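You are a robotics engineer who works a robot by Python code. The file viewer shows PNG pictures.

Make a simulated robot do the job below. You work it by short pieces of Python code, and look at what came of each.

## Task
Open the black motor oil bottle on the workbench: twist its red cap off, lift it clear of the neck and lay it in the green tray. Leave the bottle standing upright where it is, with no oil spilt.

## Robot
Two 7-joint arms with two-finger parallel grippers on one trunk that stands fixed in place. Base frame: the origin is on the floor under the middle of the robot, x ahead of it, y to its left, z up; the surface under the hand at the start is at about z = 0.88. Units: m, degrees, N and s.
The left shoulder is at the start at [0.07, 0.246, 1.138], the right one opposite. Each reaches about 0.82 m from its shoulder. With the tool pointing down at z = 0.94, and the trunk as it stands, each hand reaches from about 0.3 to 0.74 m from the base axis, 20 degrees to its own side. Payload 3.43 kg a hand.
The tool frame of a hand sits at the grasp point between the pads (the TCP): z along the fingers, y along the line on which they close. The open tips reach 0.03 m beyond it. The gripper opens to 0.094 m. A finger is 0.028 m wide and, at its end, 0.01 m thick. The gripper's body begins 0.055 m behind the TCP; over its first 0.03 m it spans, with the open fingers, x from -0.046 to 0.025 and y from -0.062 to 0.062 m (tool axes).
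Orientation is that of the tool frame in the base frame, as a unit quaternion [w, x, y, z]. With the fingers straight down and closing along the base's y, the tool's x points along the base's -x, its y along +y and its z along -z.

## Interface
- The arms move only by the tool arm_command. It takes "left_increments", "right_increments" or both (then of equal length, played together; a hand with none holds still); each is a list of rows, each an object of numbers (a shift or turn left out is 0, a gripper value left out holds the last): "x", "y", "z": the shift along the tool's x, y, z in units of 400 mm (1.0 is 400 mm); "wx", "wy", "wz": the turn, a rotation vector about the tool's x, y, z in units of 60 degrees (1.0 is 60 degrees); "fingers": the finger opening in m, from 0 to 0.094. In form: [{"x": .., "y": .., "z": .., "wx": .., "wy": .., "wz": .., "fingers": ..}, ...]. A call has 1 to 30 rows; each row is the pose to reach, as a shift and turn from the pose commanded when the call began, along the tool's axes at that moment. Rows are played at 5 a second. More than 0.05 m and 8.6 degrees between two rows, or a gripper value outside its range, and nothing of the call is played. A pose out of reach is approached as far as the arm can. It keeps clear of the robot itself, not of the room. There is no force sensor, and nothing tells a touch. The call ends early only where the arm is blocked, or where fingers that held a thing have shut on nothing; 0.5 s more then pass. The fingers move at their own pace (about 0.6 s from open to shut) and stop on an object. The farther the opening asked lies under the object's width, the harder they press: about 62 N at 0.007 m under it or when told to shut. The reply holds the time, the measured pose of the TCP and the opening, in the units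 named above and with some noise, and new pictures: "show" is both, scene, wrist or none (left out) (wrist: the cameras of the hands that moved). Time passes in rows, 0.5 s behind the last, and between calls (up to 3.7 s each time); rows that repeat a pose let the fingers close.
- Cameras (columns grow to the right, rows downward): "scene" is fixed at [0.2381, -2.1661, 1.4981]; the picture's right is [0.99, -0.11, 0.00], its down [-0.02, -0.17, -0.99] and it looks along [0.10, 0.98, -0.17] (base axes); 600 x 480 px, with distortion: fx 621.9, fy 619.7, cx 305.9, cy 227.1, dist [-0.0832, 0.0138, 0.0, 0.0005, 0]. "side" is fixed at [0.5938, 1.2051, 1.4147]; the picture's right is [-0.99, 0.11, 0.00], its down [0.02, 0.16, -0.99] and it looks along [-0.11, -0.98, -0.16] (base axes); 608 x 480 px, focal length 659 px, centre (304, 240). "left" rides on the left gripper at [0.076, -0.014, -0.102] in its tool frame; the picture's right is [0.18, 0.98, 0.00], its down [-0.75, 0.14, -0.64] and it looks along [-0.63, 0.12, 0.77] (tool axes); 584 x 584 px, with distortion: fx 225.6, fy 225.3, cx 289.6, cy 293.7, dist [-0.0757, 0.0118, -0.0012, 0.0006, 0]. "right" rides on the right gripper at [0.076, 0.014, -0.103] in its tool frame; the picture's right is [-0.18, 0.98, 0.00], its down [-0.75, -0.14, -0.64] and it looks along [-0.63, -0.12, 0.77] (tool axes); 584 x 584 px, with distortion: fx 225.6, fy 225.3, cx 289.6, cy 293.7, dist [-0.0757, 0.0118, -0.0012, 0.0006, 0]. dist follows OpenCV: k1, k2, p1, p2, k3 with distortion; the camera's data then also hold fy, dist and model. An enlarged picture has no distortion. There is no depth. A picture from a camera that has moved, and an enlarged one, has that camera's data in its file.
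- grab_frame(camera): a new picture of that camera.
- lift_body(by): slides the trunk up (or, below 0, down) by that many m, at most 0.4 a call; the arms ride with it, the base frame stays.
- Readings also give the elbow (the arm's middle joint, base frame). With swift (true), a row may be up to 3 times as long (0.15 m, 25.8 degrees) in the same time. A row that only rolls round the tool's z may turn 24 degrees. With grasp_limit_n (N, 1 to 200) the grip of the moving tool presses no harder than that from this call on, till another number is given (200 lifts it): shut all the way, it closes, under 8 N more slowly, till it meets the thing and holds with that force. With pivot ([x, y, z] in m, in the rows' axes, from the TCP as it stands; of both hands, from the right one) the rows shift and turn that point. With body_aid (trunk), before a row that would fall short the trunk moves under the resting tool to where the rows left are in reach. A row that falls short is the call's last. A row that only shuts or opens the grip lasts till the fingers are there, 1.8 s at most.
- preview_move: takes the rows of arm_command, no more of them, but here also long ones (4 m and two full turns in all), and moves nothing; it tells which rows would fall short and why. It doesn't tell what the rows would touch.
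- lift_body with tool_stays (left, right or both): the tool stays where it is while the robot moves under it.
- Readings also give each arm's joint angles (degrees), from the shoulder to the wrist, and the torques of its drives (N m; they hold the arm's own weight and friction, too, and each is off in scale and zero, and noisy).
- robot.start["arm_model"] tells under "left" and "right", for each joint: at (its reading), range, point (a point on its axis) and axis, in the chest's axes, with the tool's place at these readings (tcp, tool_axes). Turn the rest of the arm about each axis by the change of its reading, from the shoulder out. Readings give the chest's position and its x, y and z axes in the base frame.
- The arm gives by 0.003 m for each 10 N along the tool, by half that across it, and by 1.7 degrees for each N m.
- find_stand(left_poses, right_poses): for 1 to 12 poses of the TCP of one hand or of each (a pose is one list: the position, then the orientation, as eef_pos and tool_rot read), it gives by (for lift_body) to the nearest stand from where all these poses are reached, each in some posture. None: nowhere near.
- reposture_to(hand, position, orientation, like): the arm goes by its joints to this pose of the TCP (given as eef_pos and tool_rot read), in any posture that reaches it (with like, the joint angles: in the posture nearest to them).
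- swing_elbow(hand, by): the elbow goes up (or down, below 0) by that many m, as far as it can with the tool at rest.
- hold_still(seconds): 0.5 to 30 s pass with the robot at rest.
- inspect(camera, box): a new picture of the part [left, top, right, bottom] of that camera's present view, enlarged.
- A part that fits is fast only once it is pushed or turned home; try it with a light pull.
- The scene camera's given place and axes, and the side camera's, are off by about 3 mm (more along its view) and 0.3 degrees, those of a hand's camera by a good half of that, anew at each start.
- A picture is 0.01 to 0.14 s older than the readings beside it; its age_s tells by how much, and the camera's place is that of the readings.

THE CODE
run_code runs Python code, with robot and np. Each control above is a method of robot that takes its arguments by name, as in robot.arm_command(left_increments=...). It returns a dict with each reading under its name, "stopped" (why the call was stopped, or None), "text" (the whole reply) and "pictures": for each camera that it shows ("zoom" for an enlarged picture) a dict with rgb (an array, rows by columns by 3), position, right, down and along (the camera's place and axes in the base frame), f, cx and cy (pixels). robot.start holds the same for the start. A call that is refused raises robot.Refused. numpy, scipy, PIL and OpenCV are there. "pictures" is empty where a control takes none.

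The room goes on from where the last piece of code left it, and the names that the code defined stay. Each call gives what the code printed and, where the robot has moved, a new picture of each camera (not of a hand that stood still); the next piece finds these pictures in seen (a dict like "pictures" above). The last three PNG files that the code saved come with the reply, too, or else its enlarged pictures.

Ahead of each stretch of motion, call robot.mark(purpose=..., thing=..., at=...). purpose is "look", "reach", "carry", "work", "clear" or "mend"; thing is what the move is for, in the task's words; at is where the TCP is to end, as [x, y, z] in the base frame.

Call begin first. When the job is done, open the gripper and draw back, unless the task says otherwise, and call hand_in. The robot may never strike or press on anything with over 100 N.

Request:
begin()

```text
The code runs in /workdir/runs/start0.
clock: 0.0
left_eef_pos: [0.3572, -0.0364, 1.3134]
left_tool_rot: [0.002, 0.0, 1.0, -0.001]
left_width: 0.0943
left_joint angles: [161.4, 2.3, 62.6, 70.9, 27.1, -126.9, 102.5]
left_joint torques: [9.74, 6.26, 2.82, -6.97, 0.15, 0.06, 0.06]
left_elbow: [0.1775, 0.2324, 1.4069]
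right_eef_pos: [0.3963, -0.4359, 1.3429]
right_tool_rot: [0.001, 0.001, 1.0, 0.0]
right_width: 0.094
right_joint angles: [169.6, -4.0, -41.3, 69.4, 59.0, -132.7, 11.0]
right_joint torques: [9.25, -4.07, -1.77, -6.6, 0.11, -0.11, 0.06]
right_elbow: [0.148, -0.2439, 1.4196]
trunk travel left (down, up): [-0.718, 0.122]
chest position: [0.0001, -0.0002, 1.1371]
chest axes: [[1.0, -0.0004, -0.0001], [0.0004, 1.0, 0.0001], [0.0001, -0.0001, 1.0]]
at 0 s; pictures: scene, right, left, side
```

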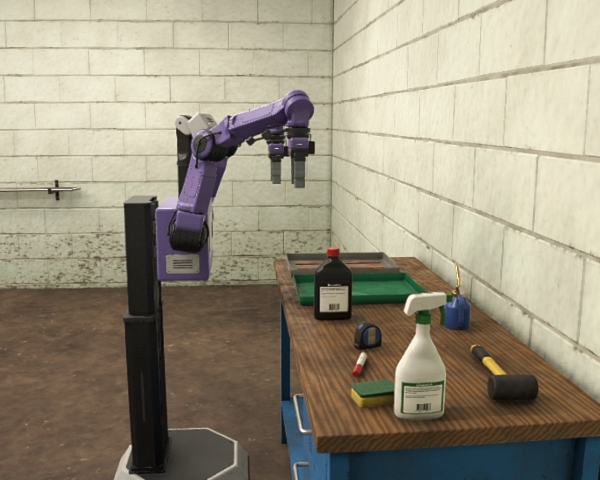

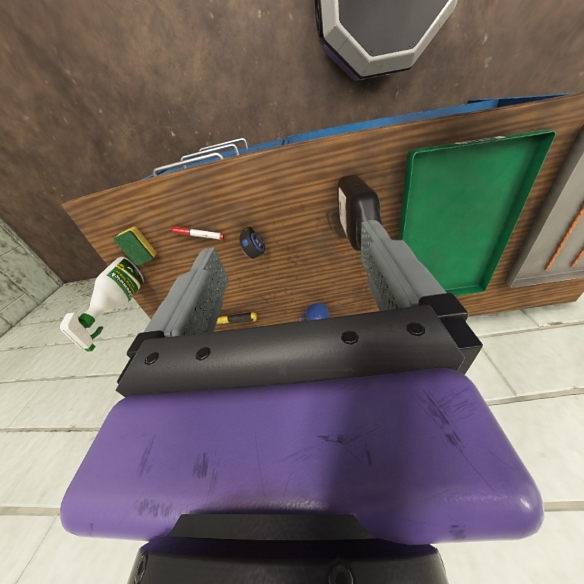

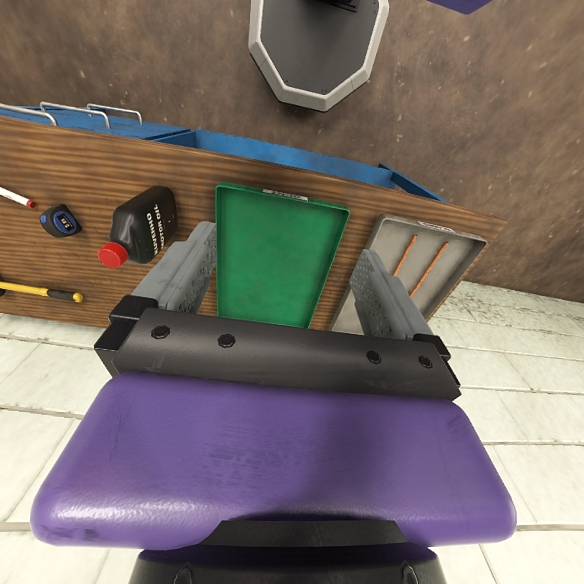

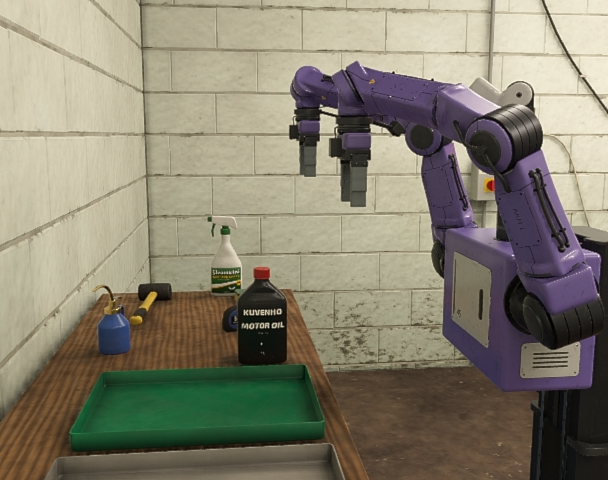

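```python
import json
s=robot.start
print(s.keys())
print(s['text'])
print(json.dumps(s['arm_model'],default=lambda o:o.tolist() if hasattr(o,'tolist') else str(o)))
for k,p in s['pictures'].items():
    print(k,{a:(b if a!='rgb' else b.shape) for a,b in p.items()})
from PIL import Image
Z={}
for nm,cam,box in [('z1','scene',[283,235,383,335]),('z2','side',[205,257,320,372]),('z3','left',[85,175,195,285])]:
    r=robot.inspect(camera=cam,box=box)
    p=r['pictures']['zoom'];Z[nm]=p
    print(nm,{a:(b if a!='rgb' else b.shape) for a,b in p.items()})
    Image.fromarray(p['rgb']).save(nm+'.png')
```

```text
dict_keys(['stopped', 'text', 'clock', 'left_eef_pos', 'left_tool_rot', 'left_width', 'left_joint angles', 'left_joint torques', 'left_elbow', 'right_eef_pos', 'right_tool_rot', 'right_width', 'right_joint angles', 'right_joint torques', 'right_elbow', 'trunk travel left (down, up)', 'chest position', 'chest axes', 'pictures', 'arm_model'])
clock: 0.0
left_eef_pos: [0.3572, -0.0364, 1.3134]
left_tool_rot: [0.002, 0.0, 1.0, -0.001]
left_width: 0.0943
left_joint angles: [161.4, 2.3, 62.6, 70.9, 27.1, -126.9, 102.5]
left_joint torques: [9.74, 6.26, 2.82, -6.97, 0.15, 0.06, 0.06]
left_elbow: [0.1775, 0.2324, 1.4069]
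right_eef_pos: [0.3963, -0.4359, 1.3429]
right_tool_rot: [0.001, 0.001, 1.0, 0.0]
right_width: 0.094
right_joint angles: [169.6, -4.0, -41.3, 69.4, 59.0, -132.7, 11.0]
right_joint torques: [9.25, -4.07, -1.77, -6.6, 0.11, -0.11, 0.06]
right_elbow: [0.148, -0.2439, 1.4196]
trunk travel left (down, up): [-0.718, 0.122]
chest position: [0.0001, -0.0002, 1.1371]
chest axes: [[1.0, -0.0004, -0.0001], [0.0004, 1.0, 0.0001], [0.0001, -0.0001, 1.0]]
{"left": {"at": [161.38, 2.34, 62.6, 70.95, 27.09, -126.93, 102.47], "range": [[-66.0, 170.0], [-23.0, 147.0], [-147.0, 147.0], [2.0, 144.0], [-164.0, 164.0], [-164.0, 164.0], [-172.0, 172.0]], "point": [[0.0699, 0.1772, 0.0001], [0.0699, 0.2464, 0.0], [0.0976, 0.25, 0.0823], [0.1755, 0.232, 0.2709], [0.2365, 0.1534, 0.3202], [0.3565, -0.0343, 0.3664], [0.3566, -0.0344, 0.3114]], "axis": [[0.0, -1.0, 0.0001], [-0.9477, 0.0, 0.3191], [-0.3189, -0.0409, -0.9469], [0.8354, 0.4598, -0.3012], [-0.5273, 0.8251, -0.2028], [-0.8465, 0.1877, 0.4982], [-0.002, 0.0017, 1.0]], "slides": [false, false, false, false, false, false, false], "tcp": [0.3568, -0.0346, 0.1764], "tool_axes": [[-1.0, -0.0001, -0.002], [-0.0001, 1.0, -0.0017], [0.002, -0.0017, -1.0]]}, "right": {"at": [169.6, -3.96, -41.3, 69.44, 58.95, -132.7, 11.04], "range": [[-66.0, 170.0], [-23.0, 147.0], [-147.0, 147.0], [2.0, 144.0], [-164.0, 164.0], [-164.0, 164.0], [-172.0, 172.0]], "point": [[0.0699, -0.1769, 0.0001], [0.0699, -0.2461, 0.0001], [0.0855, -0.2401, 0.0853], [0.1442, -0.2456, 0.2815], [0.223, -0.3002, 0.3375], [0.3965, -0.4349, 0.3966], [0.3966, -0.4349, 0.3416]], "axis": [[0.0, -1.0, 0.0001], [0.9836, 0.0, -0.1804], [0.18, 0.0693, 0.9812], [0.6398, 0.7494, -0.1703], [0.7628, -0.5922, 0.2599], [0.1655, -0.8506, -0.4992], [0.0012, -0.0009, -1.0]], "slides": [false, false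, false, false, false, false, false], "tcp": [0.3967, -0.4351, 0.2066], "tool_axes": [[-1.0, 0.0012, -0.0012], [0.0012, 1.0, -0.0009], [0.0012, -0.0009, -1.0]]}}
scene {'position': array([ 0.2381, -2.1661,  1.4981]), 'right': array([ 0.9944, -0.1054,  0.    ]), 'down': array([-0.018 , -0.17  , -0.9853]), 'along': array([ 0.1038,  0.9798, -0.1709]), 'f': 621.9, 'cx': 305.9, 'cy': 227.1, 'fy': 619.7, 'dist': array([-0.0832,  0.0138,  0.    ,  0.0005,  0.    ]), 'model': 'radial', 'age_s': 0.076, 'rgb': (480, 600, 3)}
right {'position': array([ 0.3205, -0.4206,  1.4462]), 'right': array([ 0.1849,  0.9828, -0.001 ]), 'down': array([ 0.7528, -0.141 ,  0.6429]), 'along': array([ 0.6317, -0.1195, -0.766 ]), 'f': 225.6, 'cx': 289.6, 'cy': 293.7, 'fy': 225.3, 'dist': array([-0.0757,  0.0118, -0.0012,  0.0006,  0.    ]), 'model': 'radial', 'age_s': 0.031, 'rgb': (584, 584, 3)}
left {'position': array([ 0.2804, -0.049 ,  1.415 ]), 'right': array([-0.1841,  0.9829, -0.0029]), 'down': array([0.7529, 0.1429, 0.6424]), 'along': array([ 0.6319,  0.116 , -0.7663]), 'f': 225.6, 'cx': 289.6, 'cy': 293.7, 'fy': 225.3, 'dist': array([-0.0757,  0.0118, -0.0012,  0.0006,  0.    ]), 'model': 'radial', 'age_s': 0.04, 'rgb': (584, 584, 3)}
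side {'position': array([0.5938, 1.2051, 1.4147]), 'right': array([-0.9942,  0.1078,  0.    ]), 'down': array([ 0.0171,  0.1573, -0.9874]), 'along': array([-0.1065, -0.9817, -0.1582]), 'f': 659.4, 'cx': 304.0, 'cy': 240.0, 'age_s': 0.069, 'rgb': (480, 608, 3)}
z1 {'position': array([ 0.2381, -2.1661,  1.4981]), 'right': array([ 0.9944, -0.1054,  0.    ]), 'down': array([-0.018 , -0.17  , -0.9853]), 'along': array([ 0.1038,  0.9798, -0.1709]), 'f': 2955.7, 'cx': 170.6, 'cy': -37.8, 'age_s': 0.076, 'rgb': (479, 600, 3)}
z2 {'position': array([0.5938, 1.2051, 1.4147]), 'right': array([-0.9942,  0.1078,  0.    ]), 'down': array([ 0.0171,  0.1573, -0.9874]), 'along': array([-0.1065, -0.9817, -0.1582]), 'f': 2752.3, 'cx': 477.2, 'cy': -71.0, 'age_s': 0.069, 'rgb': (480, 608, 3)}
z3 {'position': array([ 0.2804, -0.049 ,  1.415 ]), 'right': array([-0.1841,  0.9829, -0.0029]), 'down': array([0.7529, 0.1429, 0.6424]), 'along': array([ 0.6319,  0.116 , -0.7663]), 'f': 1044.3, 'cx': 1028.1, 'cy': 609.7, 'age_s': 0.04, 'rgb': (584, 584, 3)}
at 0 s; pictures: z1.png, z2.png, z3.png
```

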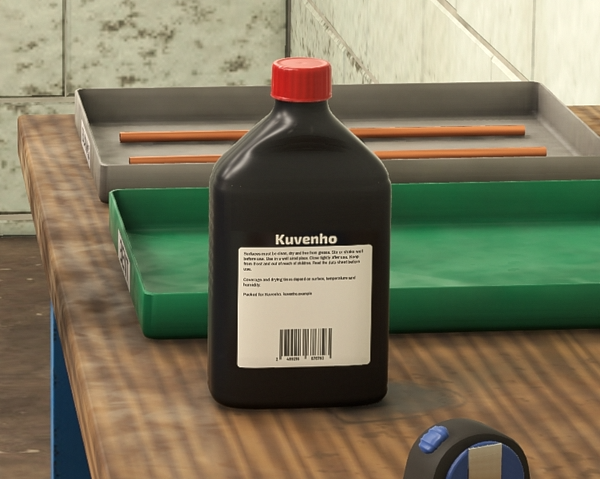

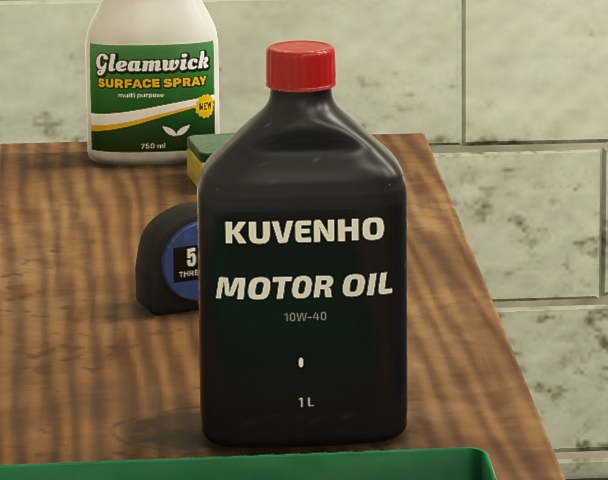

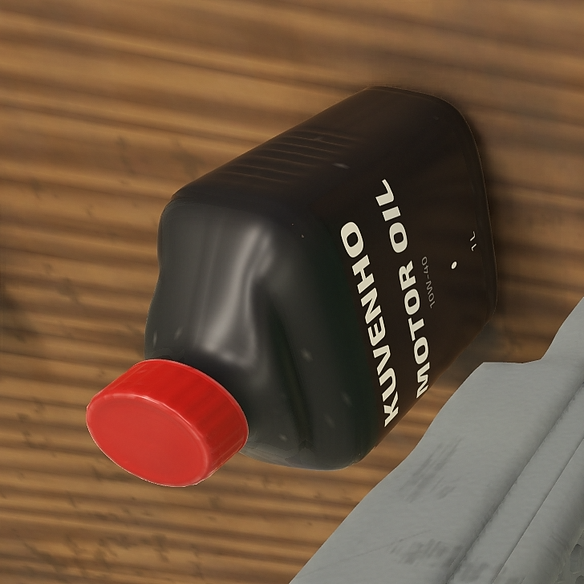

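```python
import cv2
from scipy.spatial.transform import Rotation as Rot
def ray(p,u,v):
    fy=p.get('fy',p['f'])
    if 'dist' in p:
        K=np.array([[p['f'],0,p['cx']],[0,fy,p['cy']],[0,0,1.]])
        x,y=cv2.undistortPoints(np.array([[[u,v]]],float),K,np.array(p['dist'],float))[0,0]
    else:
        x,y=(u-p['cx'])/p['f'],(v-p['cy'])/fy
    d=x*np.array(p['right'])+y*np.array(p['down'])+np.array(p['along'])
    return np.array(p['position']),d/np.linalg.norm(d)
def proj(p,X):
    d=np.array(X)-p['position']
    c=np.array([d@p['right'],d@p['down'],d@p['along']])
    K=np.array([[p['f'],0,p['cx']],[0,p.get('fy',p['f']),p['cy']],[0,0,1.]])
    return cv2.projectPoints(c[None],np.zeros(3),np.zeros(3),K,np.array(p.get('dist',np.zeros(5)),float))[0][0,0]
def tri(rs):
    A=np.zeros((3,3));b=np.zeros(3)
    for o,d in rs:
        M=np.eye(3)-np.outer(d,d);A+=M;b+=M@o
    X=np.linalg.solve(A,b)
    return X,[round(float(np.linalg.norm(np.cross(X-o,d))),4) for o,d in rs]
def onz(p,u,v,z):
    o,d=ray(p,u,v);return o+d*(z-o[2])/d[2]
np.set_printoptions(precision=4,suppress=True)
print(tri([ray(Z['z1'],302,63),ray(Z['z2'],301,46),ray(Z['z3'],147,438)]))
print(tri([ray(Z['z1'],302,63),ray(Z['z3'],147,438)]))
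print(tri([ray(Z['z2'],301,46),ray(Z['z3'],147,438)]))
for nm,cam,box in [('z4','right',[305,160,415,270]),('z5','side',[40,330,350,480]),('z6','left',[195,160,375,340])]:
    r=robot.inspect(camera=cam,box=box)
    p=r['pictures']['zoom'];Z[nm]=p
    print(nm,{a:(b if a!='rgb' else b.shape) for a,b in p.items()})
    Image.fromarray(p['rgb']).save(nm+'.png')
```

```text
(array([ 0.5225, -0.3133,  1.1049]), [0.0034, 0.0062, 0.0044])
(array([ 0.5186, -0.3119,  1.1058]), [0.0018, 0.0018])
(array([ 0.5253, -0.3183,  1.101 ]), [0.0043, 0.0043])
z4 {'position': array([ 0.3205, -0.4206,  1.4462]), 'right': array([ 0.1849,  0.9828, -0.001 ]), 'down': array([ 0.7528, -0.141 ,  0.6429]), 'along': array([ 0.6317, -0.1195, -0.766 ]), 'f': 1131.3, 'cx': -76.3, 'cy': 702.9, 'age_s': 0.031, 'rgb': (584, 584, 3)}
z5 {'position': array([0.5938, 1.2051, 1.4147]), 'right': array([-0.9942,  0.1078,  0.    ]), 'down': array([ 0.0171,  0.1573, -0.9874]), 'along': array([-0.1065, -0.9817, -0.1582]), 'f': 1293.3, 'cx': 517.8, 'cy': 9.3, 'age_s': 0.069, 'rgb': (480, 608, 3)}
z6 {'position': array([ 0.2804, -0.049 ,  1.415 ]), 'right': array([-0.1841,  0.9829, -0.0029]), 'down': array([0.7529, 0.1429, 0.6424]), 'along': array([ 0.6319,  0.116 , -0.7663]), 'f': 705.1, 'cx': 307.6, 'cy': 435.4, 'age_s': 0.04, 'rgb': (584, 584, 3)}
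at 0 s; pictures: z4.png, z5.png, z6.png
```

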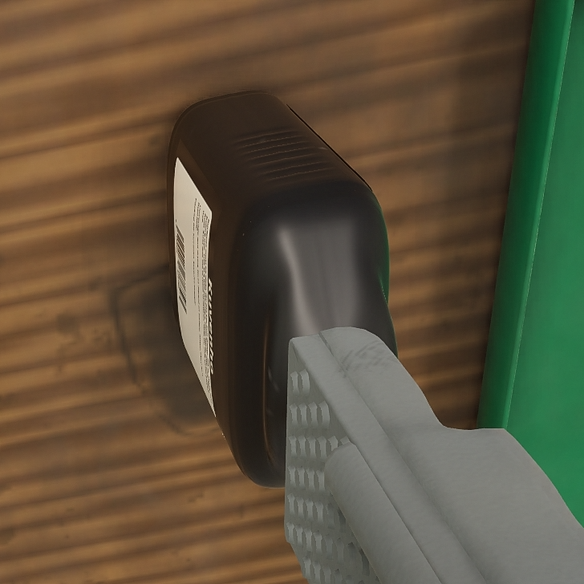

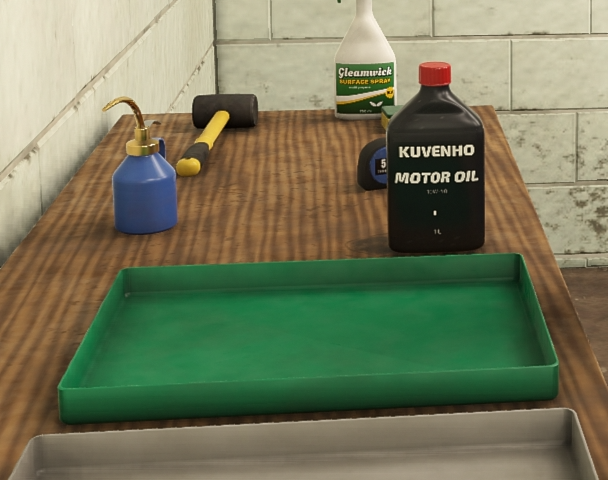

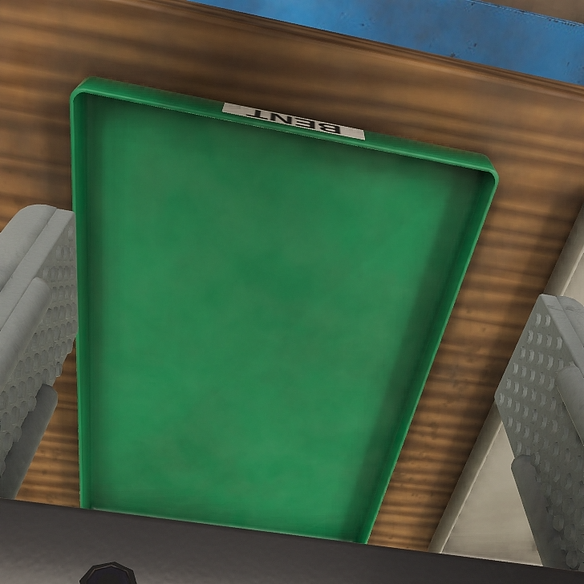

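```python
L1=[(239,247),(372,245),(369,364),(238,368)]
L4=[(211,208),(215,416),(183,343),(177,157)]
P=[]
for a,b in zip(L1,L4):
    X,e=tri([ray(Z['z1'],*a),ray(Z['z4'],*b)]);print(X,e);P.append(X)
for i,j,z in [(0,1,0.99),(3,2,0.91)]:
    a,b=onz(Z['z4'],*L4[i],z),onz(Z['z4'],*L4[j],z);print(a,b,np.degrees(np.arctan2(*(b-a)[[1,0]])))
for a,b in [((216,299),(428,396)),((393,295),(395,180)),((225,244),(398,424))]:
    print(tri([ray(Z['z2'],*a),ray(Z['z3'],*b)]))
a,b=onz(Z['z3'],395,180,.97),onz(Z['z3'],428,396,.97);print(a,b,np.degrees(np.arctan2(*(b-a)[[1,0]])))
print('tray')
print(tri([ray(Z['z5'],521,254),ray(Z['z6'],72,92)]))
print(tri([ray(Z['z5'],558,366),ray(Z['z6'],498,172)]))
for uv in [(521,254),(558,366),(59,389),(121,268)]: print(onz(Z['z5'],*uv,0.912))
print('base',onz(Z['z2'],305,447,0.88),onz(Z['z1'],298,408,0.88))
for nm,cam,box in [('z7','left',[125,180,185,260]),('z8','right',[325,168,390,255])]:
    r=robot.inspect(camera=cam,box=box)
    p=r['pictures']['zoom'];Z[nm]=p
    Image.fromarray((255*(p['rgb']/255.)**0.55).astype(np.uint8)).save(nm+'.png')
```

```text
[ 0.4742 -0.3373  0.9916] [0.002, 0.002]
[ 0.5616 -0.3375  0.9904] [0.0014, 0.0014]
[ 0.5611 -0.3375  0.9108] [0.0008, 0.0008]
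[ 0.4753 -0.3368  0.9109] [0.0006, 0.0006]
[ 0.4726 -0.3371  0.99  ] [ 0.5603 -0.3375  0.99  ] -0.2600039163766247
[ 0.4748 -0.3366  0.91  ] [ 0.5605 -0.3374  0.91  ] -0.5228914187317739
(array([ 0.5766, -0.2905,  0.9648]), [0.0026, 0.0026])
(array([ 0.4754, -0.2872,  0.9641]), [0.0047, 0.0047])
(array([ 0.5719, -0.2887,  0.9974]), [0.0017, 0.0017])
[ 0.468 -0.282  0.97 ] [ 0.5702 -0.2864  0.97  ] -2.4757713219502064
tray
(array([ 0.4366, -0.182 ,  0.9105]), [0.0033, 0.0033])
(array([0.435 , 0.1144, 0.9112]), [0.004, 0.004])
[ 0.4398 -0.1815  0.912 ]
[0.4389 0.1134 0.912 ]
[0.8756 0.1127 0.912 ]
[ 0.8792 -0.1845  0.912 ]
base [ 0.53   -0.2851  0.88  ] [ 0.5166 -0.329   0.88  ]
at 0 s; pictures: z7.png, z8.png
```

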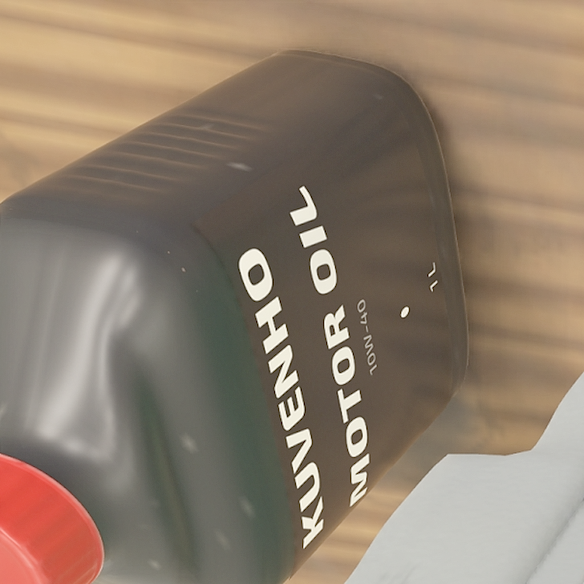

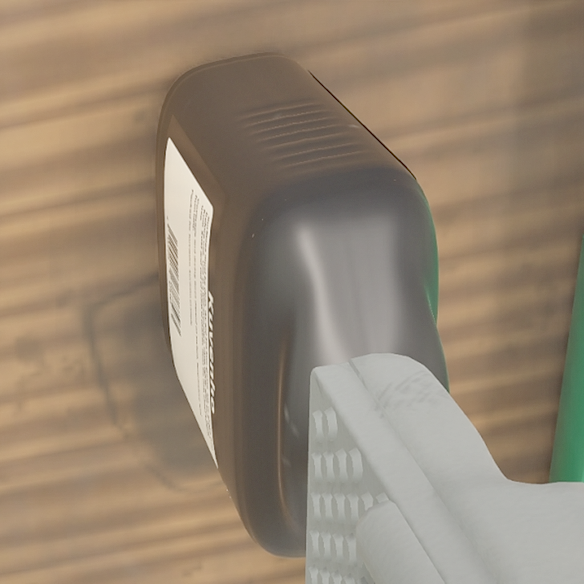

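```python
def Rtool(yaw,pitch,roll=0):
    # fingers point along heading yaw, pitched down; roll 0: camera below / toward the robot
    R0=np.array([[0,0,1],[0,1,0],[-1,0,0.]])
    return Rot.from_euler('z',yaw,degrees=True).as_matrix()@Rot.from_euler('y',pitch,degrees=True).as_matrix()@R0@Rot.from_euler('z',roll,degrees=True).as_matrix()
def quat(R):
    q=Rot.from_matrix(R).as_quat();return [float(q[3]),float(q[0]),float(q[1]),float(q[2])]
def Rq(q): return Rot.from_quat([q[1],q[2],q[3],q[0]]).as_matrix()
def pose(p,R): return [float(x) for x in p]+quat(R)
print(Rtool(0,90))
for nm,p,R in [('L top',[.52,-.31,1.11],Rtool(0,90))]+[('L body yaw %d'%y,[.49,-.31,1.0],Rtool(y,0)) for y in (0,-15,-25,-35)]+[('L sh yaw %d'%y,[.52,-.305,1.06],Rtool(y,0)) for y in (-30,-40,-60,-80,-90,-100)]:
    r=robot.find_stand(left_poses=[pose(p,R)]);print(nm,r['text'][:200].replace('\n',' | '))
for nm,cam,box in [('z9','side',[280,100,400,215]),('z10','scene',[250,115,330,195]),('z11','side',[228,260,296,314])]:
    r=robot.inspect(camera=cam,box=box)
    p=r['pictures']['zoom'];Z[nm]=p
    print(nm,p['f'],proj(p,s['left_eef_pos']),proj(p,s['right_eef_pos']))
    Image.fromarray(p['rgb']).save(nm+'.png')
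```

```text
[[-1.  0.  0.]
 [ 0.  1.  0.]
 [-0.  0. -1.]]
L top by: None
L body yaw 0 by: None
L body yaw -15 by: None
L body yaw -25 by: -0.1
L body yaw -35 by: 0.0
L sh yaw -30 by: None
L sh yaw -40 by: 0.1
L sh yaw -60 by: 0.0
L sh yaw -80 by: 0.0
L sh yaw -90 by: 0.0
L sh yaw -100 by: None
z9 2752.3 [375.1808 367.371 ] [186.2827 265.0647]
z10 3689.8 [211.0639 354.2512] [341.5266 363.9863]
z11 5861.3 [1148.9657 -639.7722] [ 746.6881 -857.6438]
at 0 s; pictures: scene, side, z9.png, z10.png, z11.png
```

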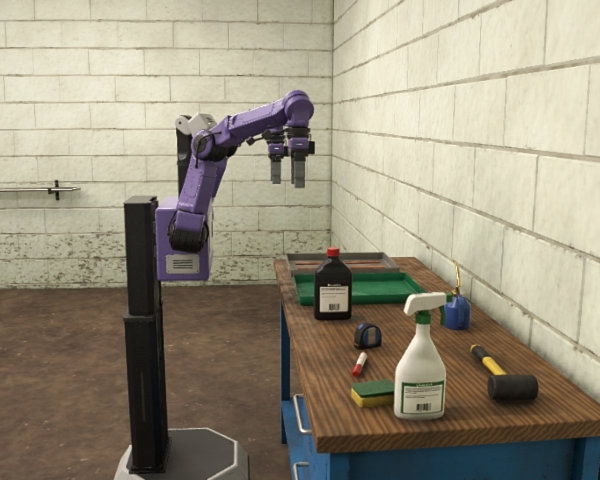

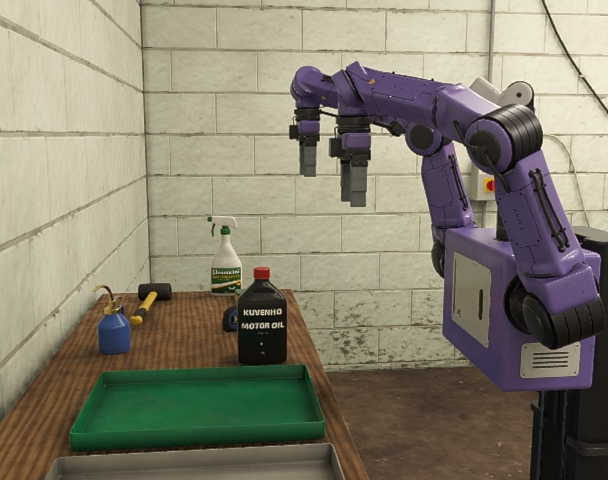

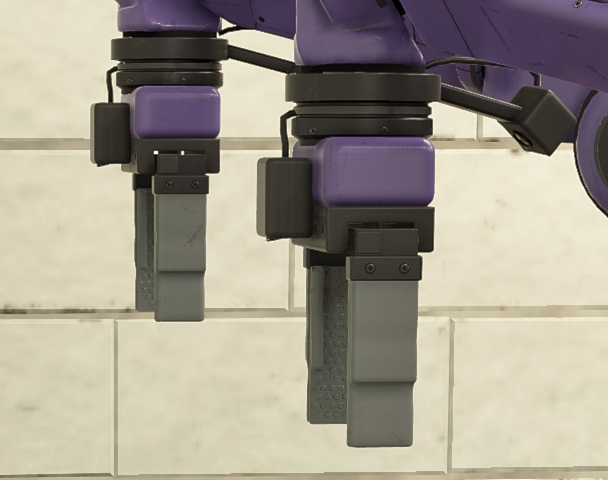

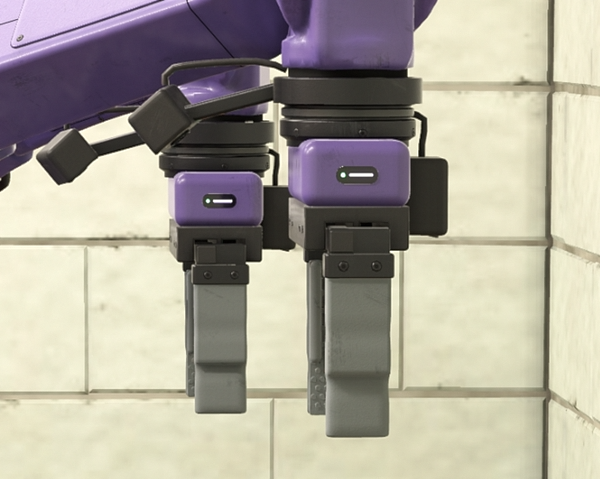

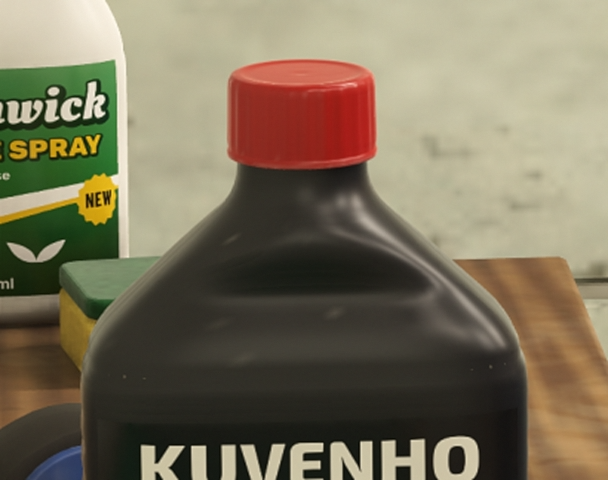

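```python
from scipy.optimize import least_squares
def tip(st,h,sgn):
    R=Rq(st[h+'_tool_rot']);return np.array(st[h+'_eef_pos'])+R@np.array([0,sgn*0.055,0.03])
print('side',proj(Z['z9'],tip(s,'left',1)),(380,446),proj(Z['z9'],tip(s,'right',1)),(180,320))
print('scene',proj(Z['z10'],tip(s,'left',-1)),(221,413),proj(Z['z10'],tip(s,'right',-1)),(357,436))
AM=s['arm_model']
def fk(h,q,chest=1.1371,allp=False):
    m=AM[h];R=np.eye(3);t=np.zeros(3);pts=[]
    for i in range(7):
        p=np.array(m['point'][i]);a=np.array(m['axis'][i]);a=a/np.linalg.norm(a)
        pts.append(R@p+t+[0,0,chest])
        Ri=Rot.from_rotvec(a*np.radians(q[i]-m['at'][i])).as_matrix()
        t=t+R@(p-Ri@p);R=R@Ri
    P=R@np.array(m['tcp'])+t+[0,0,chest];RR=R@np.array(m['tool_axes']).T
    return (P,RR,pts) if allp else (P,RR)
def ik(h,p,R,q0,chest=1.1371,mg=2,w=1e-5):
    rg=np.array(AM[h]['range']);lo,hi=rg[:,0]+mg,rg[:,1]-mg
    q0=np.clip(q0,lo+1e-3,hi-1e-3)
    def f(q):
        P,RR=fk(h,q,chest);return np.r_[P-p,0.2*Rot.from_matrix(RR@R.T).as_rotvec(),w*(q-q0)]
    r=least_squares(f,q0,bounds=(lo,hi));return r.x,np.linalg.norm(r.fun[:6])
def hold(psi,m,c=(0.519,-0.310),a=.0585,b=.0275,r=.016):
    ps=np.radians(psi);zt=np.array([np.cos(ps),np.sin(ps)]);yt=np.array([-np.sin(ps),np.cos(ps)])
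    cc=np.array([-(a-r),-(b-r)]);y0=cc@yt-r;zz=cc@zt+m
    x=(zz-zt[1]*b)/zt[0];y1=np.array([x,b])@yt
    return np.array(c)+zt*(zz-0.03)+yt*(y0+y1)/2,y1-y0
for psi in (-16,-18,-20,-22,-24,-26,-28):
    xy,W=hold(psi,0.013)
    out=[]
    for z in (0.985,1.0):
        out.append(robot.find_stand(left_poses=[pose([*xy,z],Rtool(psi,0))])['text'])
    q,e=ik('left',np.r_[xy,1.0],Rtool(psi,0),np.array([80,-20,85,70,27,-90,100.]),1.04)
    print(psi,xy,round(W,4),out,q.round(0),round(e,4))
```

```text
side [397.3682 445.7877] (380, 446) [197.2346 321.2848] (180, 320)
scene [217.2538 415.6351] (221, 413) [352.544 440.14 ] (357, 436)
-16 [ 0.4641 -0.3032] 0.0603 ['by: None', 'by: None'] [ 50. -21. 105.  83. 162. -80.  93.] 0.0393
-18 [ 0.4648 -0.3023] 0.0612 ['by: None', 'by: None'] [ 50. -21. 105.  83. 162. -79.  92.] 0.0348
-20 [ 0.4657 -0.3015] 0.0622 ['by: None', 'by: None'] [ 50. -21. 106.  83. 162. -77.  91.] 0.0304
-22 [ 0.4666 -0.3006] 0.0633 ['by: -0.1', 'by: -0.1'] [ 49. -21. 107.  83. 162. -75.  89.] 0.0262
-24 [ 0.4676 -0.2998] 0.0645 ['by: None', 'by: None'] [ 49. -21. 107.  83. 162. -73.  87.] 0.0222
-26 [ 0.4686 -0.2989] 0.0657 ['by: None', 'by: None'] [ 48. -21. 108.  84. 162. -71.  85.] 0.0186
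-28 [ 0.4697 -0.298 ] 0.0671 ['by: 0.0', 'by: 0.0'] [ 47. -21. 110.  84. 162. -69.  83.] 0.0153
at 0 s; pictures: scene, side
```

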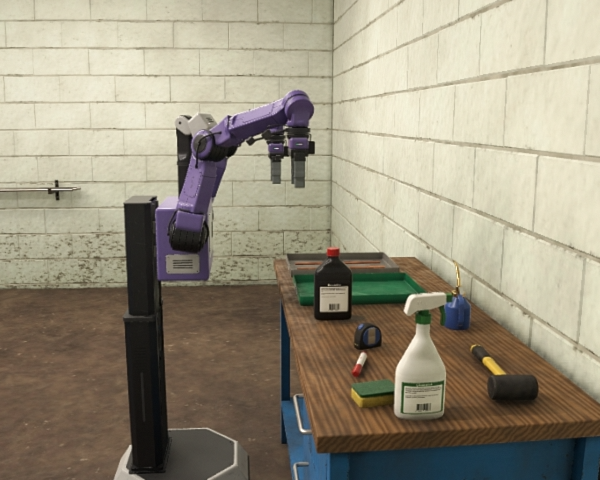

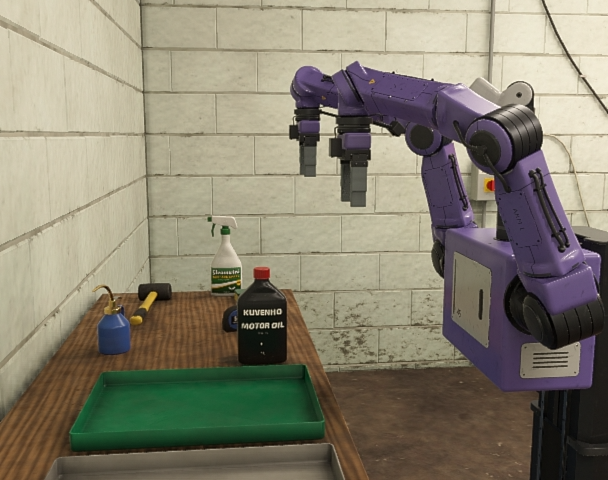

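```python
print(tri([ray(Z['z1'],302-3.3,63+2.7),ray(Z['z2'],301+17.3,46+.5),ray(Z['z3'],147,438)]))
rng=np.random.default_rng(0)
def allik(h,p,R,chest,n=25):
    rg=np.array(AM[h]['range']);out=[]
    for i in range(n):
        q,e=ik(h,p,R,rng.uniform(rg[:,0],rg[:,1]),chest,w=1e-6)
        out.append((e,q))
    out.sort(key=lambda t:t[0]);return out
for psi in (-24,-28):
    xy,W=hold(psi,0.013)
    for e,q in allik('left',np.r_[xy,1.0],Rtool(psi,0),1.07)[:5]:
        print(psi,round(e,4),q.round(0),fk('left',q,1.07,True)[2][3])
from scipy.spatial.transform import Slerp
cmd={h:(np.array(s[h+'_eef_pos']),Rq(s[h+'_tool_rot'])) for h in ('left','right')}
def rows(h,path,base=None):
    p0,R0=base or cmd[h];out=[]
    for it in path:
        p,R=it[0],it[1]
        d=R0.T@(np.array(p)-p0)/0.4;w=np.degrees(Rot.from_matrix(R0.T@R).as_rotvec())/60
        r=dict(x=float(d[0]),y=float(d[1]),z=float(d[2]),wx=float(w[0]),wy=float(w[1]),wz=float(w[2]))
        if len(it)>2 and it[2] is not None:r['fingers']=float(it[2])
        out.append(r)
    return out
for psi,pit,roll in [(-28,0,0),(-28,15,0),(-32,0,0),(-28,0,180)]:
    xy,W=hold(psi,0.013);G=np.r_[xy,1.0];R=Rtool(psi,pit,roll)
    path=[(np.array([.42,-.15,1.13]),Rtool(-35,35,-roll/2)),(G-0.07*R[:,2]+[0,0,0.01],Rtool(psi-8,pit,roll)),(G,R)]
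    r=robot.preview_move(left_increments=rows('left',path));print(psi,pit,roll,r['text'])
```

```text
(array([ 0.5181, -0.3122,  1.1048]), [0.0005, 0.0009, 0.0008])
-24 0.0019 [  73.  -21.   90.   78.  -42.   89. -119.] [0.3178 0.115  0.9927]
-24 0.0019 [  73.  -21.   90.   78.  -42.   89. -119.] [0.3178 0.115  0.9927]
-24 0.0019 [  73.  -21.   90.   78.  -42.   89. -119.] [0.3178 0.115  0.9927]
-24 0.0019 [  73.  -21.   90.   78.  -42.   89. -119.] [0.3178 0.115  0.9927]
-24 0.0019 [  73.  -21.   90.   78.  -42.   89. -119.] [0.3178 0.115  0.9927]
-28 0.0 [  94.  -21.   76.   80.  -24.   86. -100.] [0.33   0.1162 1.0795]
-28 0.0 [  94.  -21.   76.   80.  -24.   86. -100.] [0.33   0.1162 1.0798]
-28 0.0 [  93.  -21.   77.   80.  -24.   86. -101.] [0.3305 0.1171 1.0759]
-28 0.0 [  93.  -21.   77.   80.  -24.   86. -101.] [0.3304 0.1167 1.0773]
-28 0.0 [  93.  -21.   77.   80.  -25.   86. -101.] [0.3307 0.1173 1.075 ]
-28 0 0 every row is in reach
-28 15 0 every row is in reach
-32 0 0 every row is in reach
-28 0 180 left hand would fall short: row 1, 2, 3 (row 1: joint 1, 7 at its end (1 is at the shoulder); short by 0.014 m and 5.0 degrees; another posture of the arm reaches the last pose; with body_aid the robot looks for a place from which the rows are in reach)
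at 0 s; pictures: scene, side
```

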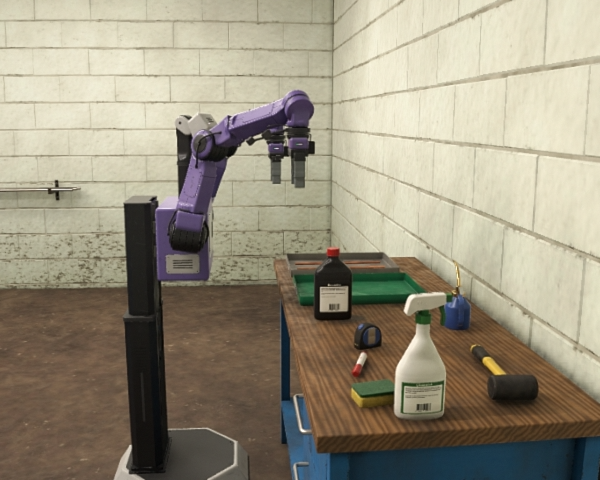

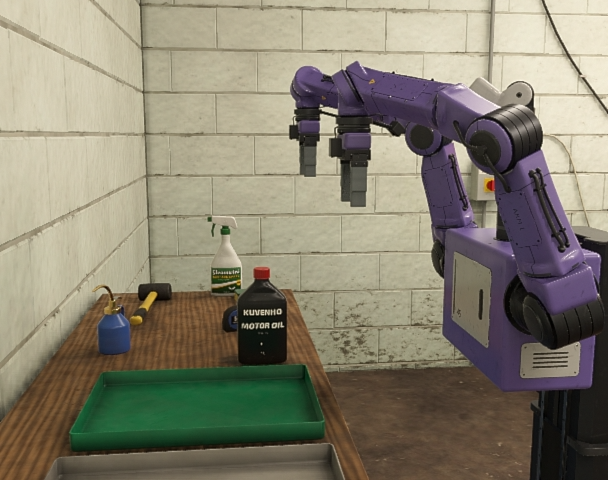

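```python
def ring(c,a,b,r,z,yaw=0,n=10):
    P=[]
    for sx,sy,t0 in [(1,1,0),(-1,1,90),(-1,-1,180),(1,-1,270)]:
        for t in np.radians(np.linspace(t0,t0+90,n)):
            P.append([sx*(a-r)+r*np.cos(t),sy*(b-r)+r*np.sin(t),z])
    return Rot.from_euler('z',yaw,degrees=True).apply(P)+[c[0],c[1],0]
def overlay(p,rings,fn,off=(0,0),g=0.6):
    im=np.ascontiguousarray((255*(p['rgb']/255.)**g).astype(np.uint8))
    for Rg in rings:
        uv=np.array([proj(p,X) for X in Rg])+off
        cv2.polylines(im,[(uv*16).round().astype(np.int32)],True,(0,255,255),1,cv2.LINE_AA,4)
    if fn:Image.fromarray(im).save(fn)
    return im
C=(0.518,-0.312)
def model(C,a=.0585,b=.027,r=.015,yaw=-0.7,dz=0):
    return [ring(C,a,b,r,z+dz,yaw) for z in (0.886,0.95,1.018)]+[ring(C,.0195,.0195,.0195,z+dz) for z in (1.083,1.104)]
ims=[overlay(Z[k],model(C),None) for k in ('z3','z8')]
Image.fromarray(np.hstack(ims)).save('o1.png')
ims=[overlay(Z['z1'],model(C),None,(3.3,-2.7)),overlay(Z['z2'],model(C),None,(-17.3,-.5))[:479]]
Image.fromarray(np.hstack(ims)).save('o2.png')
```

```text
at 0 s; pictures: o1.png, o2.png
```

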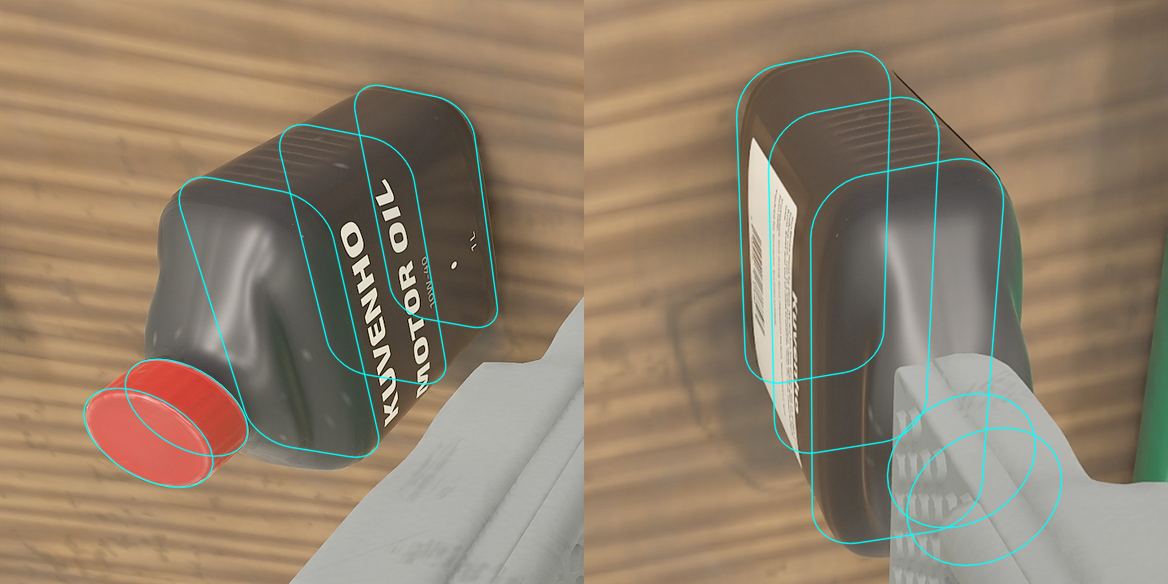

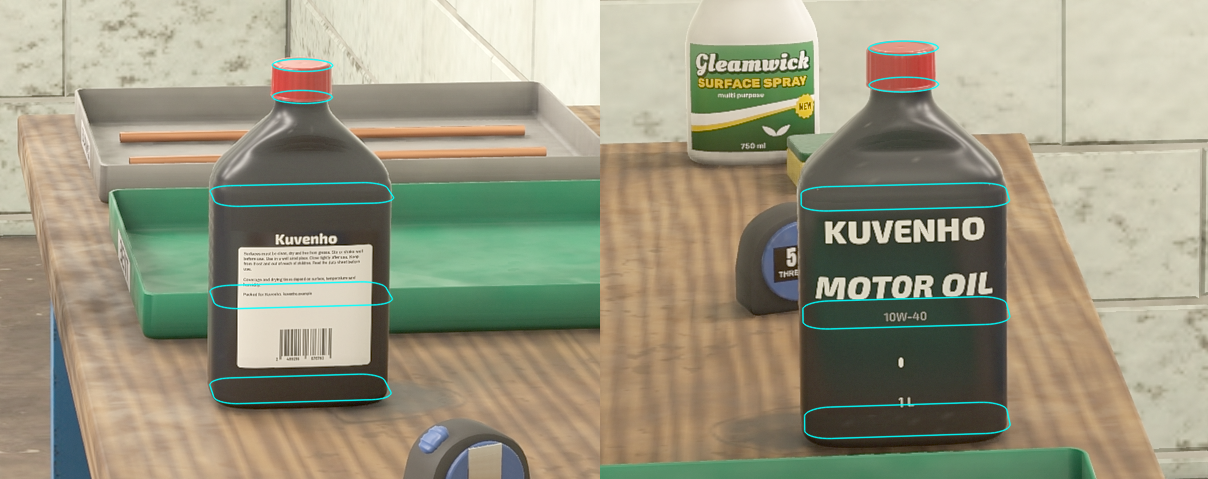

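```python
from scipy.interpolate import CubicSpline, PchipInterpolator
def spline(way,n,ease=True,ts=None):
    # way: rows of [x,y,z,yaw,pitch,roll]
    way=np.array(way,float)
    if ts is None:
        Rs=[Rtool(*w[3:6]) for w in way]
        d=[max(np.linalg.norm(way[i+1,:3]-way[i,:3])/0.04,np.degrees(Rot.from_matrix(Rs[i].T@Rs[i+1]).magnitude())/8) for i in range(len(way)-1)]
        ts=np.r_[0,np.cumsum(d)]/np.sum(d)
    cs=CubicSpline(ts,way,bc_type='natural')
    v=np.ones(n)
    if ease and n>5: v[0]=v[-1]=0.4;v[1]=v[-2]=0.8
    u=np.cumsum(v)/v.sum()
    return [(w[:3],Rtool(*w[3:6])) for w in cs(u)]
def steps(h,path):
    pp=[cmd[h]]+list(path)
    return round(max(np.linalg.norm(pp[i+1][0]-pp[i][0]) for i in range(len(path))),4),round(max(np.degrees(Rot.from_matrix(pp[i][1].T@pp[i+1][1]).magnitude()) for i in range(len(path))),2)
def track(h,path,q,chest=1.1371,every=3):
    for i,it in enumerate(path):
        q,e=ik(h,it[0],it[1],q,chest,w=1e-4)
        if i%every==0 or i==len(path)-1:
            pts=fk(h,q,chest,True)[2];print(i,it[0],q.round(0),round(e,4),'elb',pts[3].round(2),'cam',(it[0]+it[1]@[0.097,0,-0.11]).round(3))
    return q
for psi in (-22,-24,-26):
    xy,W=hold(psi,0.013,C);G=np.r_[xy,1.0];R=Rtool(psi,0)
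    path=[(np.array([.40,-.15,1.13]),Rtool(-25,35)),(G-0.07*R[:,2]+[0,0,0.01],Rtool(psi-4,0)),(G,R)]
    r=robot.preview_move(left_increments=rows('left',path));print(psi,r['text'])
psi=-26
xy,W=hold(psi,0.013,C);G=np.r_[xy,1.0];R=Rtool(psi,0)
pre=G-0.07*R[:,2]+[0,0,0.01]
pL=spline([[*cmd['left'][0],0,90,0],[.39,-.17,1.12,-20,38,0],[*pre,psi-2,2,0]],15)
print(steps('left',pL))
q=track('left',pL+[(G,R)],np.array(s['left_joint angles']),every=2)
pR=spline([[*cmd['right'][0],0,90,0],[.49,-.34,1.27,-95,90,0],[*C,1.19,-140,90,0]],20)
print(steps('right',pR))
q=track('right',pR+[(np.r_[C,1.116],Rtool(-140,90))],np.array(s['right_joint angles']))
```

```text
-22 left hand would fall short: row 3 (row 3: the arm would meet the robot's body; short by 0.023 m and 1.0 degrees; the last pose is in reach with the trunk moved by -0.1 m; with body_aid the robot looks for a place from which the rows are in reach)
-24 left hand would fall short: row 3 (row 3: the arm would meet the robot's body; short by 0.011 m and 1.0 degrees; the last pose is in reach with the trunk moved by -0.05 m; with body_aid the robot looks for a place from which the rows are in reach)
-26 every row is in reach
(np.float64(0.03), np.float64(6.95))
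0 [ 0.359  -0.0428  1.3034] [ 161.    2.   63.   73.   22. -122.  100.] 0.0001 elb [0.18 0.23 1.41] cam [ 0.257 -0.041  1.409]
2 [ 0.367  -0.0716  1.2584] [ 162.    2.   66.   84.    2. -101.   90.] 0.0001 elb [0.17 0.23 1.41] cam [ 0.247 -0.059  1.342]
4 [ 0.3755 -0.1041  1.2093] [163.   1.  67.  95. -18. -79.  87.] 0.0001 elb [0.16 0.22 1.41] cam [ 0.242 -0.077  1.264]
6 [ 0.3835 -0.1377  1.1618] [167.  -5.  65. 103. -38. -57.  92.] 0.0001 elb [0.15 0.19 1.41] cam [ 0.244 -0.097  1.184]
8 [ 0.3905 -0.1727  1.1167] [168. -15.  64. 107. -67. -45. 114.] 0.0002 elb [0.14 0.15 1.4 ] cam [ 0.253 -0.122  1.106]
10 [ 0.3964 -0.2094  1.0744] [153. -21.  67. 107. -99. -62. 145.] 0.0003 elb [0.2  0.12 1.36] cam [ 0.268 -0.153  1.03 ]
12 [ 0.4017 -0.2472  1.0339] [ 114.  -21.   69.  100. -125.  -96.  150.] 0.0003 elb [0.31 0.12 1.24] cam [ 0.289 -0.191  0.958]
14 [ 0.4047 -0.2702  1.01  ] [  93.  -21.   69.   93. -146. -102.  144.] 0.0001 elb [0.33 0.12 1.14] cam [ 0.305 -0.217  0.917]
15 [ 0.4676 -0.3009  1.    ] [  82.  -21.   73.   78. -162.  -87.  131.] 0.0097 elb [0.33 0.12 1.09] cam [ 0.369 -0.253  0.903]
(np.float64(0.0157), np.float64(7.61))
0 [ 0.3997 -0.4324  1.3416] [ 168.   -6.  -44.   70.   62. -133.   13.] 0.0 elb [ 0.15 -0.24  1.42] cam [ 0.303 -0.427  1.452]
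3 [ 0.4231 -0.4083  1.332 ] [ 164.   -9.  -45.   70.   66. -132.   35.] 0.0001 elb [ 0.17 -0.22  1.41] cam [ 0.335 -0.368  1.442]
6 [ 0.4472 -0.3836  1.3189] [ 161.  -12.  -45.   69.   70. -131.   58.] 0.0 elb [ 0.18 -0.2   1.4 ] cam [ 0.381 -0.312  1.429]
9 [ 0.4693 -0.361   1.3002] [ 157.  -16.  -46.   70.   73. -128.   81.] 0.0 elb [ 0.2  -0.19  1.39] cam [ 0.436 -0.27   1.41 ]
12 [ 0.4884 -0.3416  1.2731] [ 154.  -19.  -47.   72.   75. -124.  102.] 0.0 elb [ 0.21 -0.17  1.38] cam [ 0.493 -0.245  1.383]
15 [ 0.5039 -0.3261  1.2361] [ 153.  -21.  -43.   77.   72. -116.  122.] 0.0001 elb [ 0.22 -0.16  1.37] cam [ 0.546 -0.239  1.346]
18 [ 0.5163 -0.3137  1.1959] [ 152.  -21.  -38.   80.   66. -107.  141.] 0.0 elb [ 0.22 -0.16  1.37] cam [ 0.587 -0.247  1.306]
20 [ 0.518 -0.312  1.116] [151. -21. -32.  90.  59. -90. 136.] 0.0002 elb [ 0.23 -0.16  1.37] cam [ 0.592 -0.25   1.226]
at 0 s; pictures: scene, side
```

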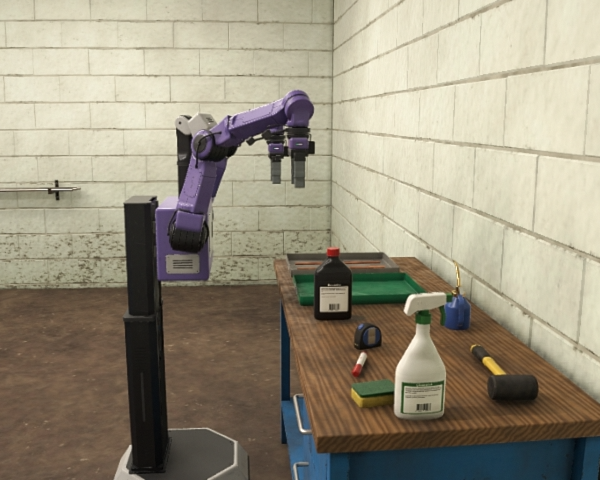

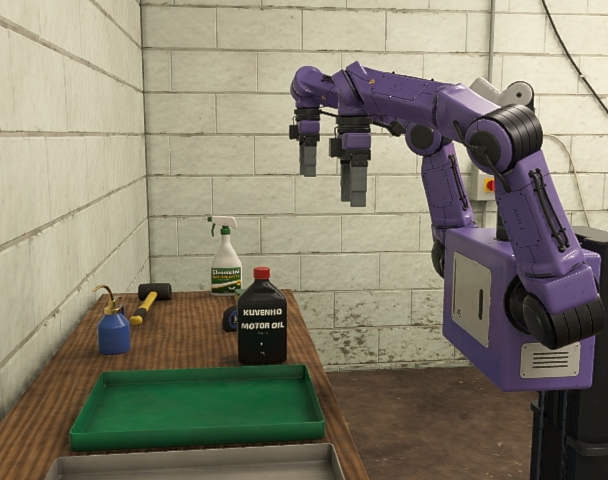

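```python
for ch in (1.087,1.037,0.99):
  for psi in (-22,-24,-26):
    for pit in (0,8):
        xy,W=hold(psi,0.013,C);G=np.r_[xy,1.0];R=Rtool(psi,pit)
        q,e=ik('left',G,R,np.array([85,-21,85,78,-150,-87,120.]),ch,mg=0.5)
        print(ch,psi,pit,q.round(0),round(e,4),fk('left',q,ch,True)[2][3].round(2))
  for z in (1.116,1.19):
    q,e=ik('right',np.r_[C,z],Rtool(-140,90),np.array([150,-10,-40,80,60,-100,140.]),ch);print('  R',q.round(0),round(e,4))
```

```text
1.087 -22 0 [  78.  -22.   84.   77. -163.  -92.  122.] 0.0051 [0.32 0.11 1.03]
1.087 -22 8 [  75.  -22.   90.   77. -159.  -92.  113.] 0.0041 [0.32 0.11 1.02]
1.087 -24 0 [  79.  -22.   83.   76. -163.  -90.  122.] 0.0001 [0.32 0.11 1.04]
1.087 -24 8 [  83.  -22.   85.   77. -152.  -90.  119.] 0.0 [0.32 0.11 1.05]
1.087 -26 0 [  85.  -22.   79.   78. -160.  -89.  126.] 0.0 [0.33 0.11 1.06]
1.087 -26 8 [  85.  -21.   83.   78. -151.  -87.  119.] 0.0 [0.33 0.11 1.06]
  R [153. -20. -34.  84.  61. -99. 141.] 0.0
  R [ 155.  -16.  -33.   72.   64. -114.  153.] 0.0
1.037 -22 0 [  80.  -22.   90.   78. -161.  -93.  116.] 0.0041 [0.32 0.11 0.99]
1.037 -22 8 [  87.  -22.   90.   78. -147.  -93.  116.] 0.0047 [0.33 0.11 1.02]
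1.037 -24 0 [  88.  -22.   85.   78. -155.  -92.  122.] 0.0 [0.33 0.11 1.03]
1.037 -24 8 [  88.  -22.   89.   78. -146.  -91.  116.] 0.0 [0.33 0.11 1.03]
1.037 -26 0 [  89.  -21.   85.   80. -156.  -89.  121.] 0.0 [0.33 0.12 1.03]
1.037 -26 8 [  89.  -21.   89.   80. -147.  -89.  115.] 0.0 [0.33 0.12 1.03]
  R [ 155.  -17.  -34.   77.   63. -109.  149.] 0.0
  R [ 155.  -11.  -32.   61.   67. -127.  164.] 0.0
0.99 -22 0 [  93.  -22.   90.   79. -150.  -93.  119.] 0.0043 [0.33 0.11 1.  ]
0.99 -22 8 [  99.  -22.   90.   78. -136.  -92.  117.] 0.0045 [0.32 0.11 1.03]
0.99 -24 0 [  92.  -22.   90.   79. -151.  -92.  117.] 0.0 [0.33 0.11 1.  ]
0.99 -24 8 [  93.  -22.   94.   78. -142.  -92.  112.] 0.0 [0.33 0.11 1.  ]
0.99 -26 0 [  92.  -21.   90.   80. -152.  -89.  117.] 0.0 [0.33 0.12 1.  ]
0.99 -26 8 [  93.  -21.   94.   79. -143.  -89.  110.] 0.0 [0.33 0.12 1.  ]
  R [ 155.  -14.  -33.   68.   65. -120.  157.] 0.0
  R [ 150.  -14.  -47.   51.   90. -143.  170.] 0.0083
at 0 s; pictures: none, as the robot has not moved
```

```python
def show(r):
    print('stopped',r['stopped'],'t',r['clock'],'chest',r['chest position'])
    for h in ('left','right'):
        R=Rq(r[h+'_tool_rot'])
        print(h,r[h+'_eef_pos'],'err',(np.array(r[h+'_eef_pos'])-cmd[h][0]).round(4),np.degrees(Rot.from_matrix(R@cmd[h][1].T).as_rotvec()).round(1),'w',r[h+'_width'],'\n   q',r[h+'_joint angles'],'tau',r[h+'_joint torques'],'elb',r[h+'_elbow'])
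robot.mark(purpose='reach',thing='black motor oil bottle',at=[0.467,-0.301,1.0])
r=robot.lift_body(by=-0.09)
for h in cmd: cmd[h]=(cmd[h][0]+[0,0,-0.09],cmd[h][1])
show(r);last=r
for psi in (-24,-25,-26):
    xy,W=hold(psi,0.013,C);G=np.r_[xy,1.0];R=Rtool(psi,2)
    pre=G-0.06*R[:,2]+[0,0,0.008]
    pL=spline([[*cmd['left'][0],0,90,0],[.385,-.17,1.09,-20,38,0],[*pre,psi-2,4,0]],19)
    pR=spline([[*cmd['right'][0],0,90,0],[.47,-.36,1.235,-70,90,0],[*C,1.175,-140,90,0]],19)
    print(steps('left',pL),steps('right',pR))
    r=robot.preview_move(left_increments=rows('left',pL+[(G,R)]*2),right_increments=rows('right',pR+[pR[-1],(np.r_[C,1.116],Rtool(-150,90))]));print(psi,r['text'])
```

```text
stopped None t 1.8 chest [0.0006, 0.0004, 1.0468]
left [0.3575, -0.0358, 1.2238] err [0.0003 0.0006 0.0004] [0. 0. 0.] w 0.0943 
   q [161.2, 2.3, 62.7, 70.8, 27.0, -127.0, 102.5] tau [9.09, 6.94, 2.76, -6.7, 0.09, 0.13, 0.04] elb [0.1741, 0.2327, 1.3176]
right [0.3955, -0.4358, 1.2541] err [-0.0008  0.0001  0.0012] [0. 0. 0.] w 0.094 
   q [169.6, -3.9, -41.3, 69.4, 58.9, -132.7, 11.1] tau [9.01, -4.37, -1.96, -6.33, 0.04, -0.04, 0.02] elb [0.1465, -0.2447, 1.3285]
(np.float64(0.0209), np.float64(5.23)) (np.float64(0.0132), np.float64(8.05))
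-24 every row is in reach
(np.float64(0.0207), np.float64(5.24)) (np.float64(0.0132), np.float64(8.05))
-25 every row is in reach
(np.float64(0.0204), np.float64(5.24)) (np.float64(0.0132), np.float64(8.05))
-26 every row is in reach
at 2 s; pictures: scene, right, left, side
```

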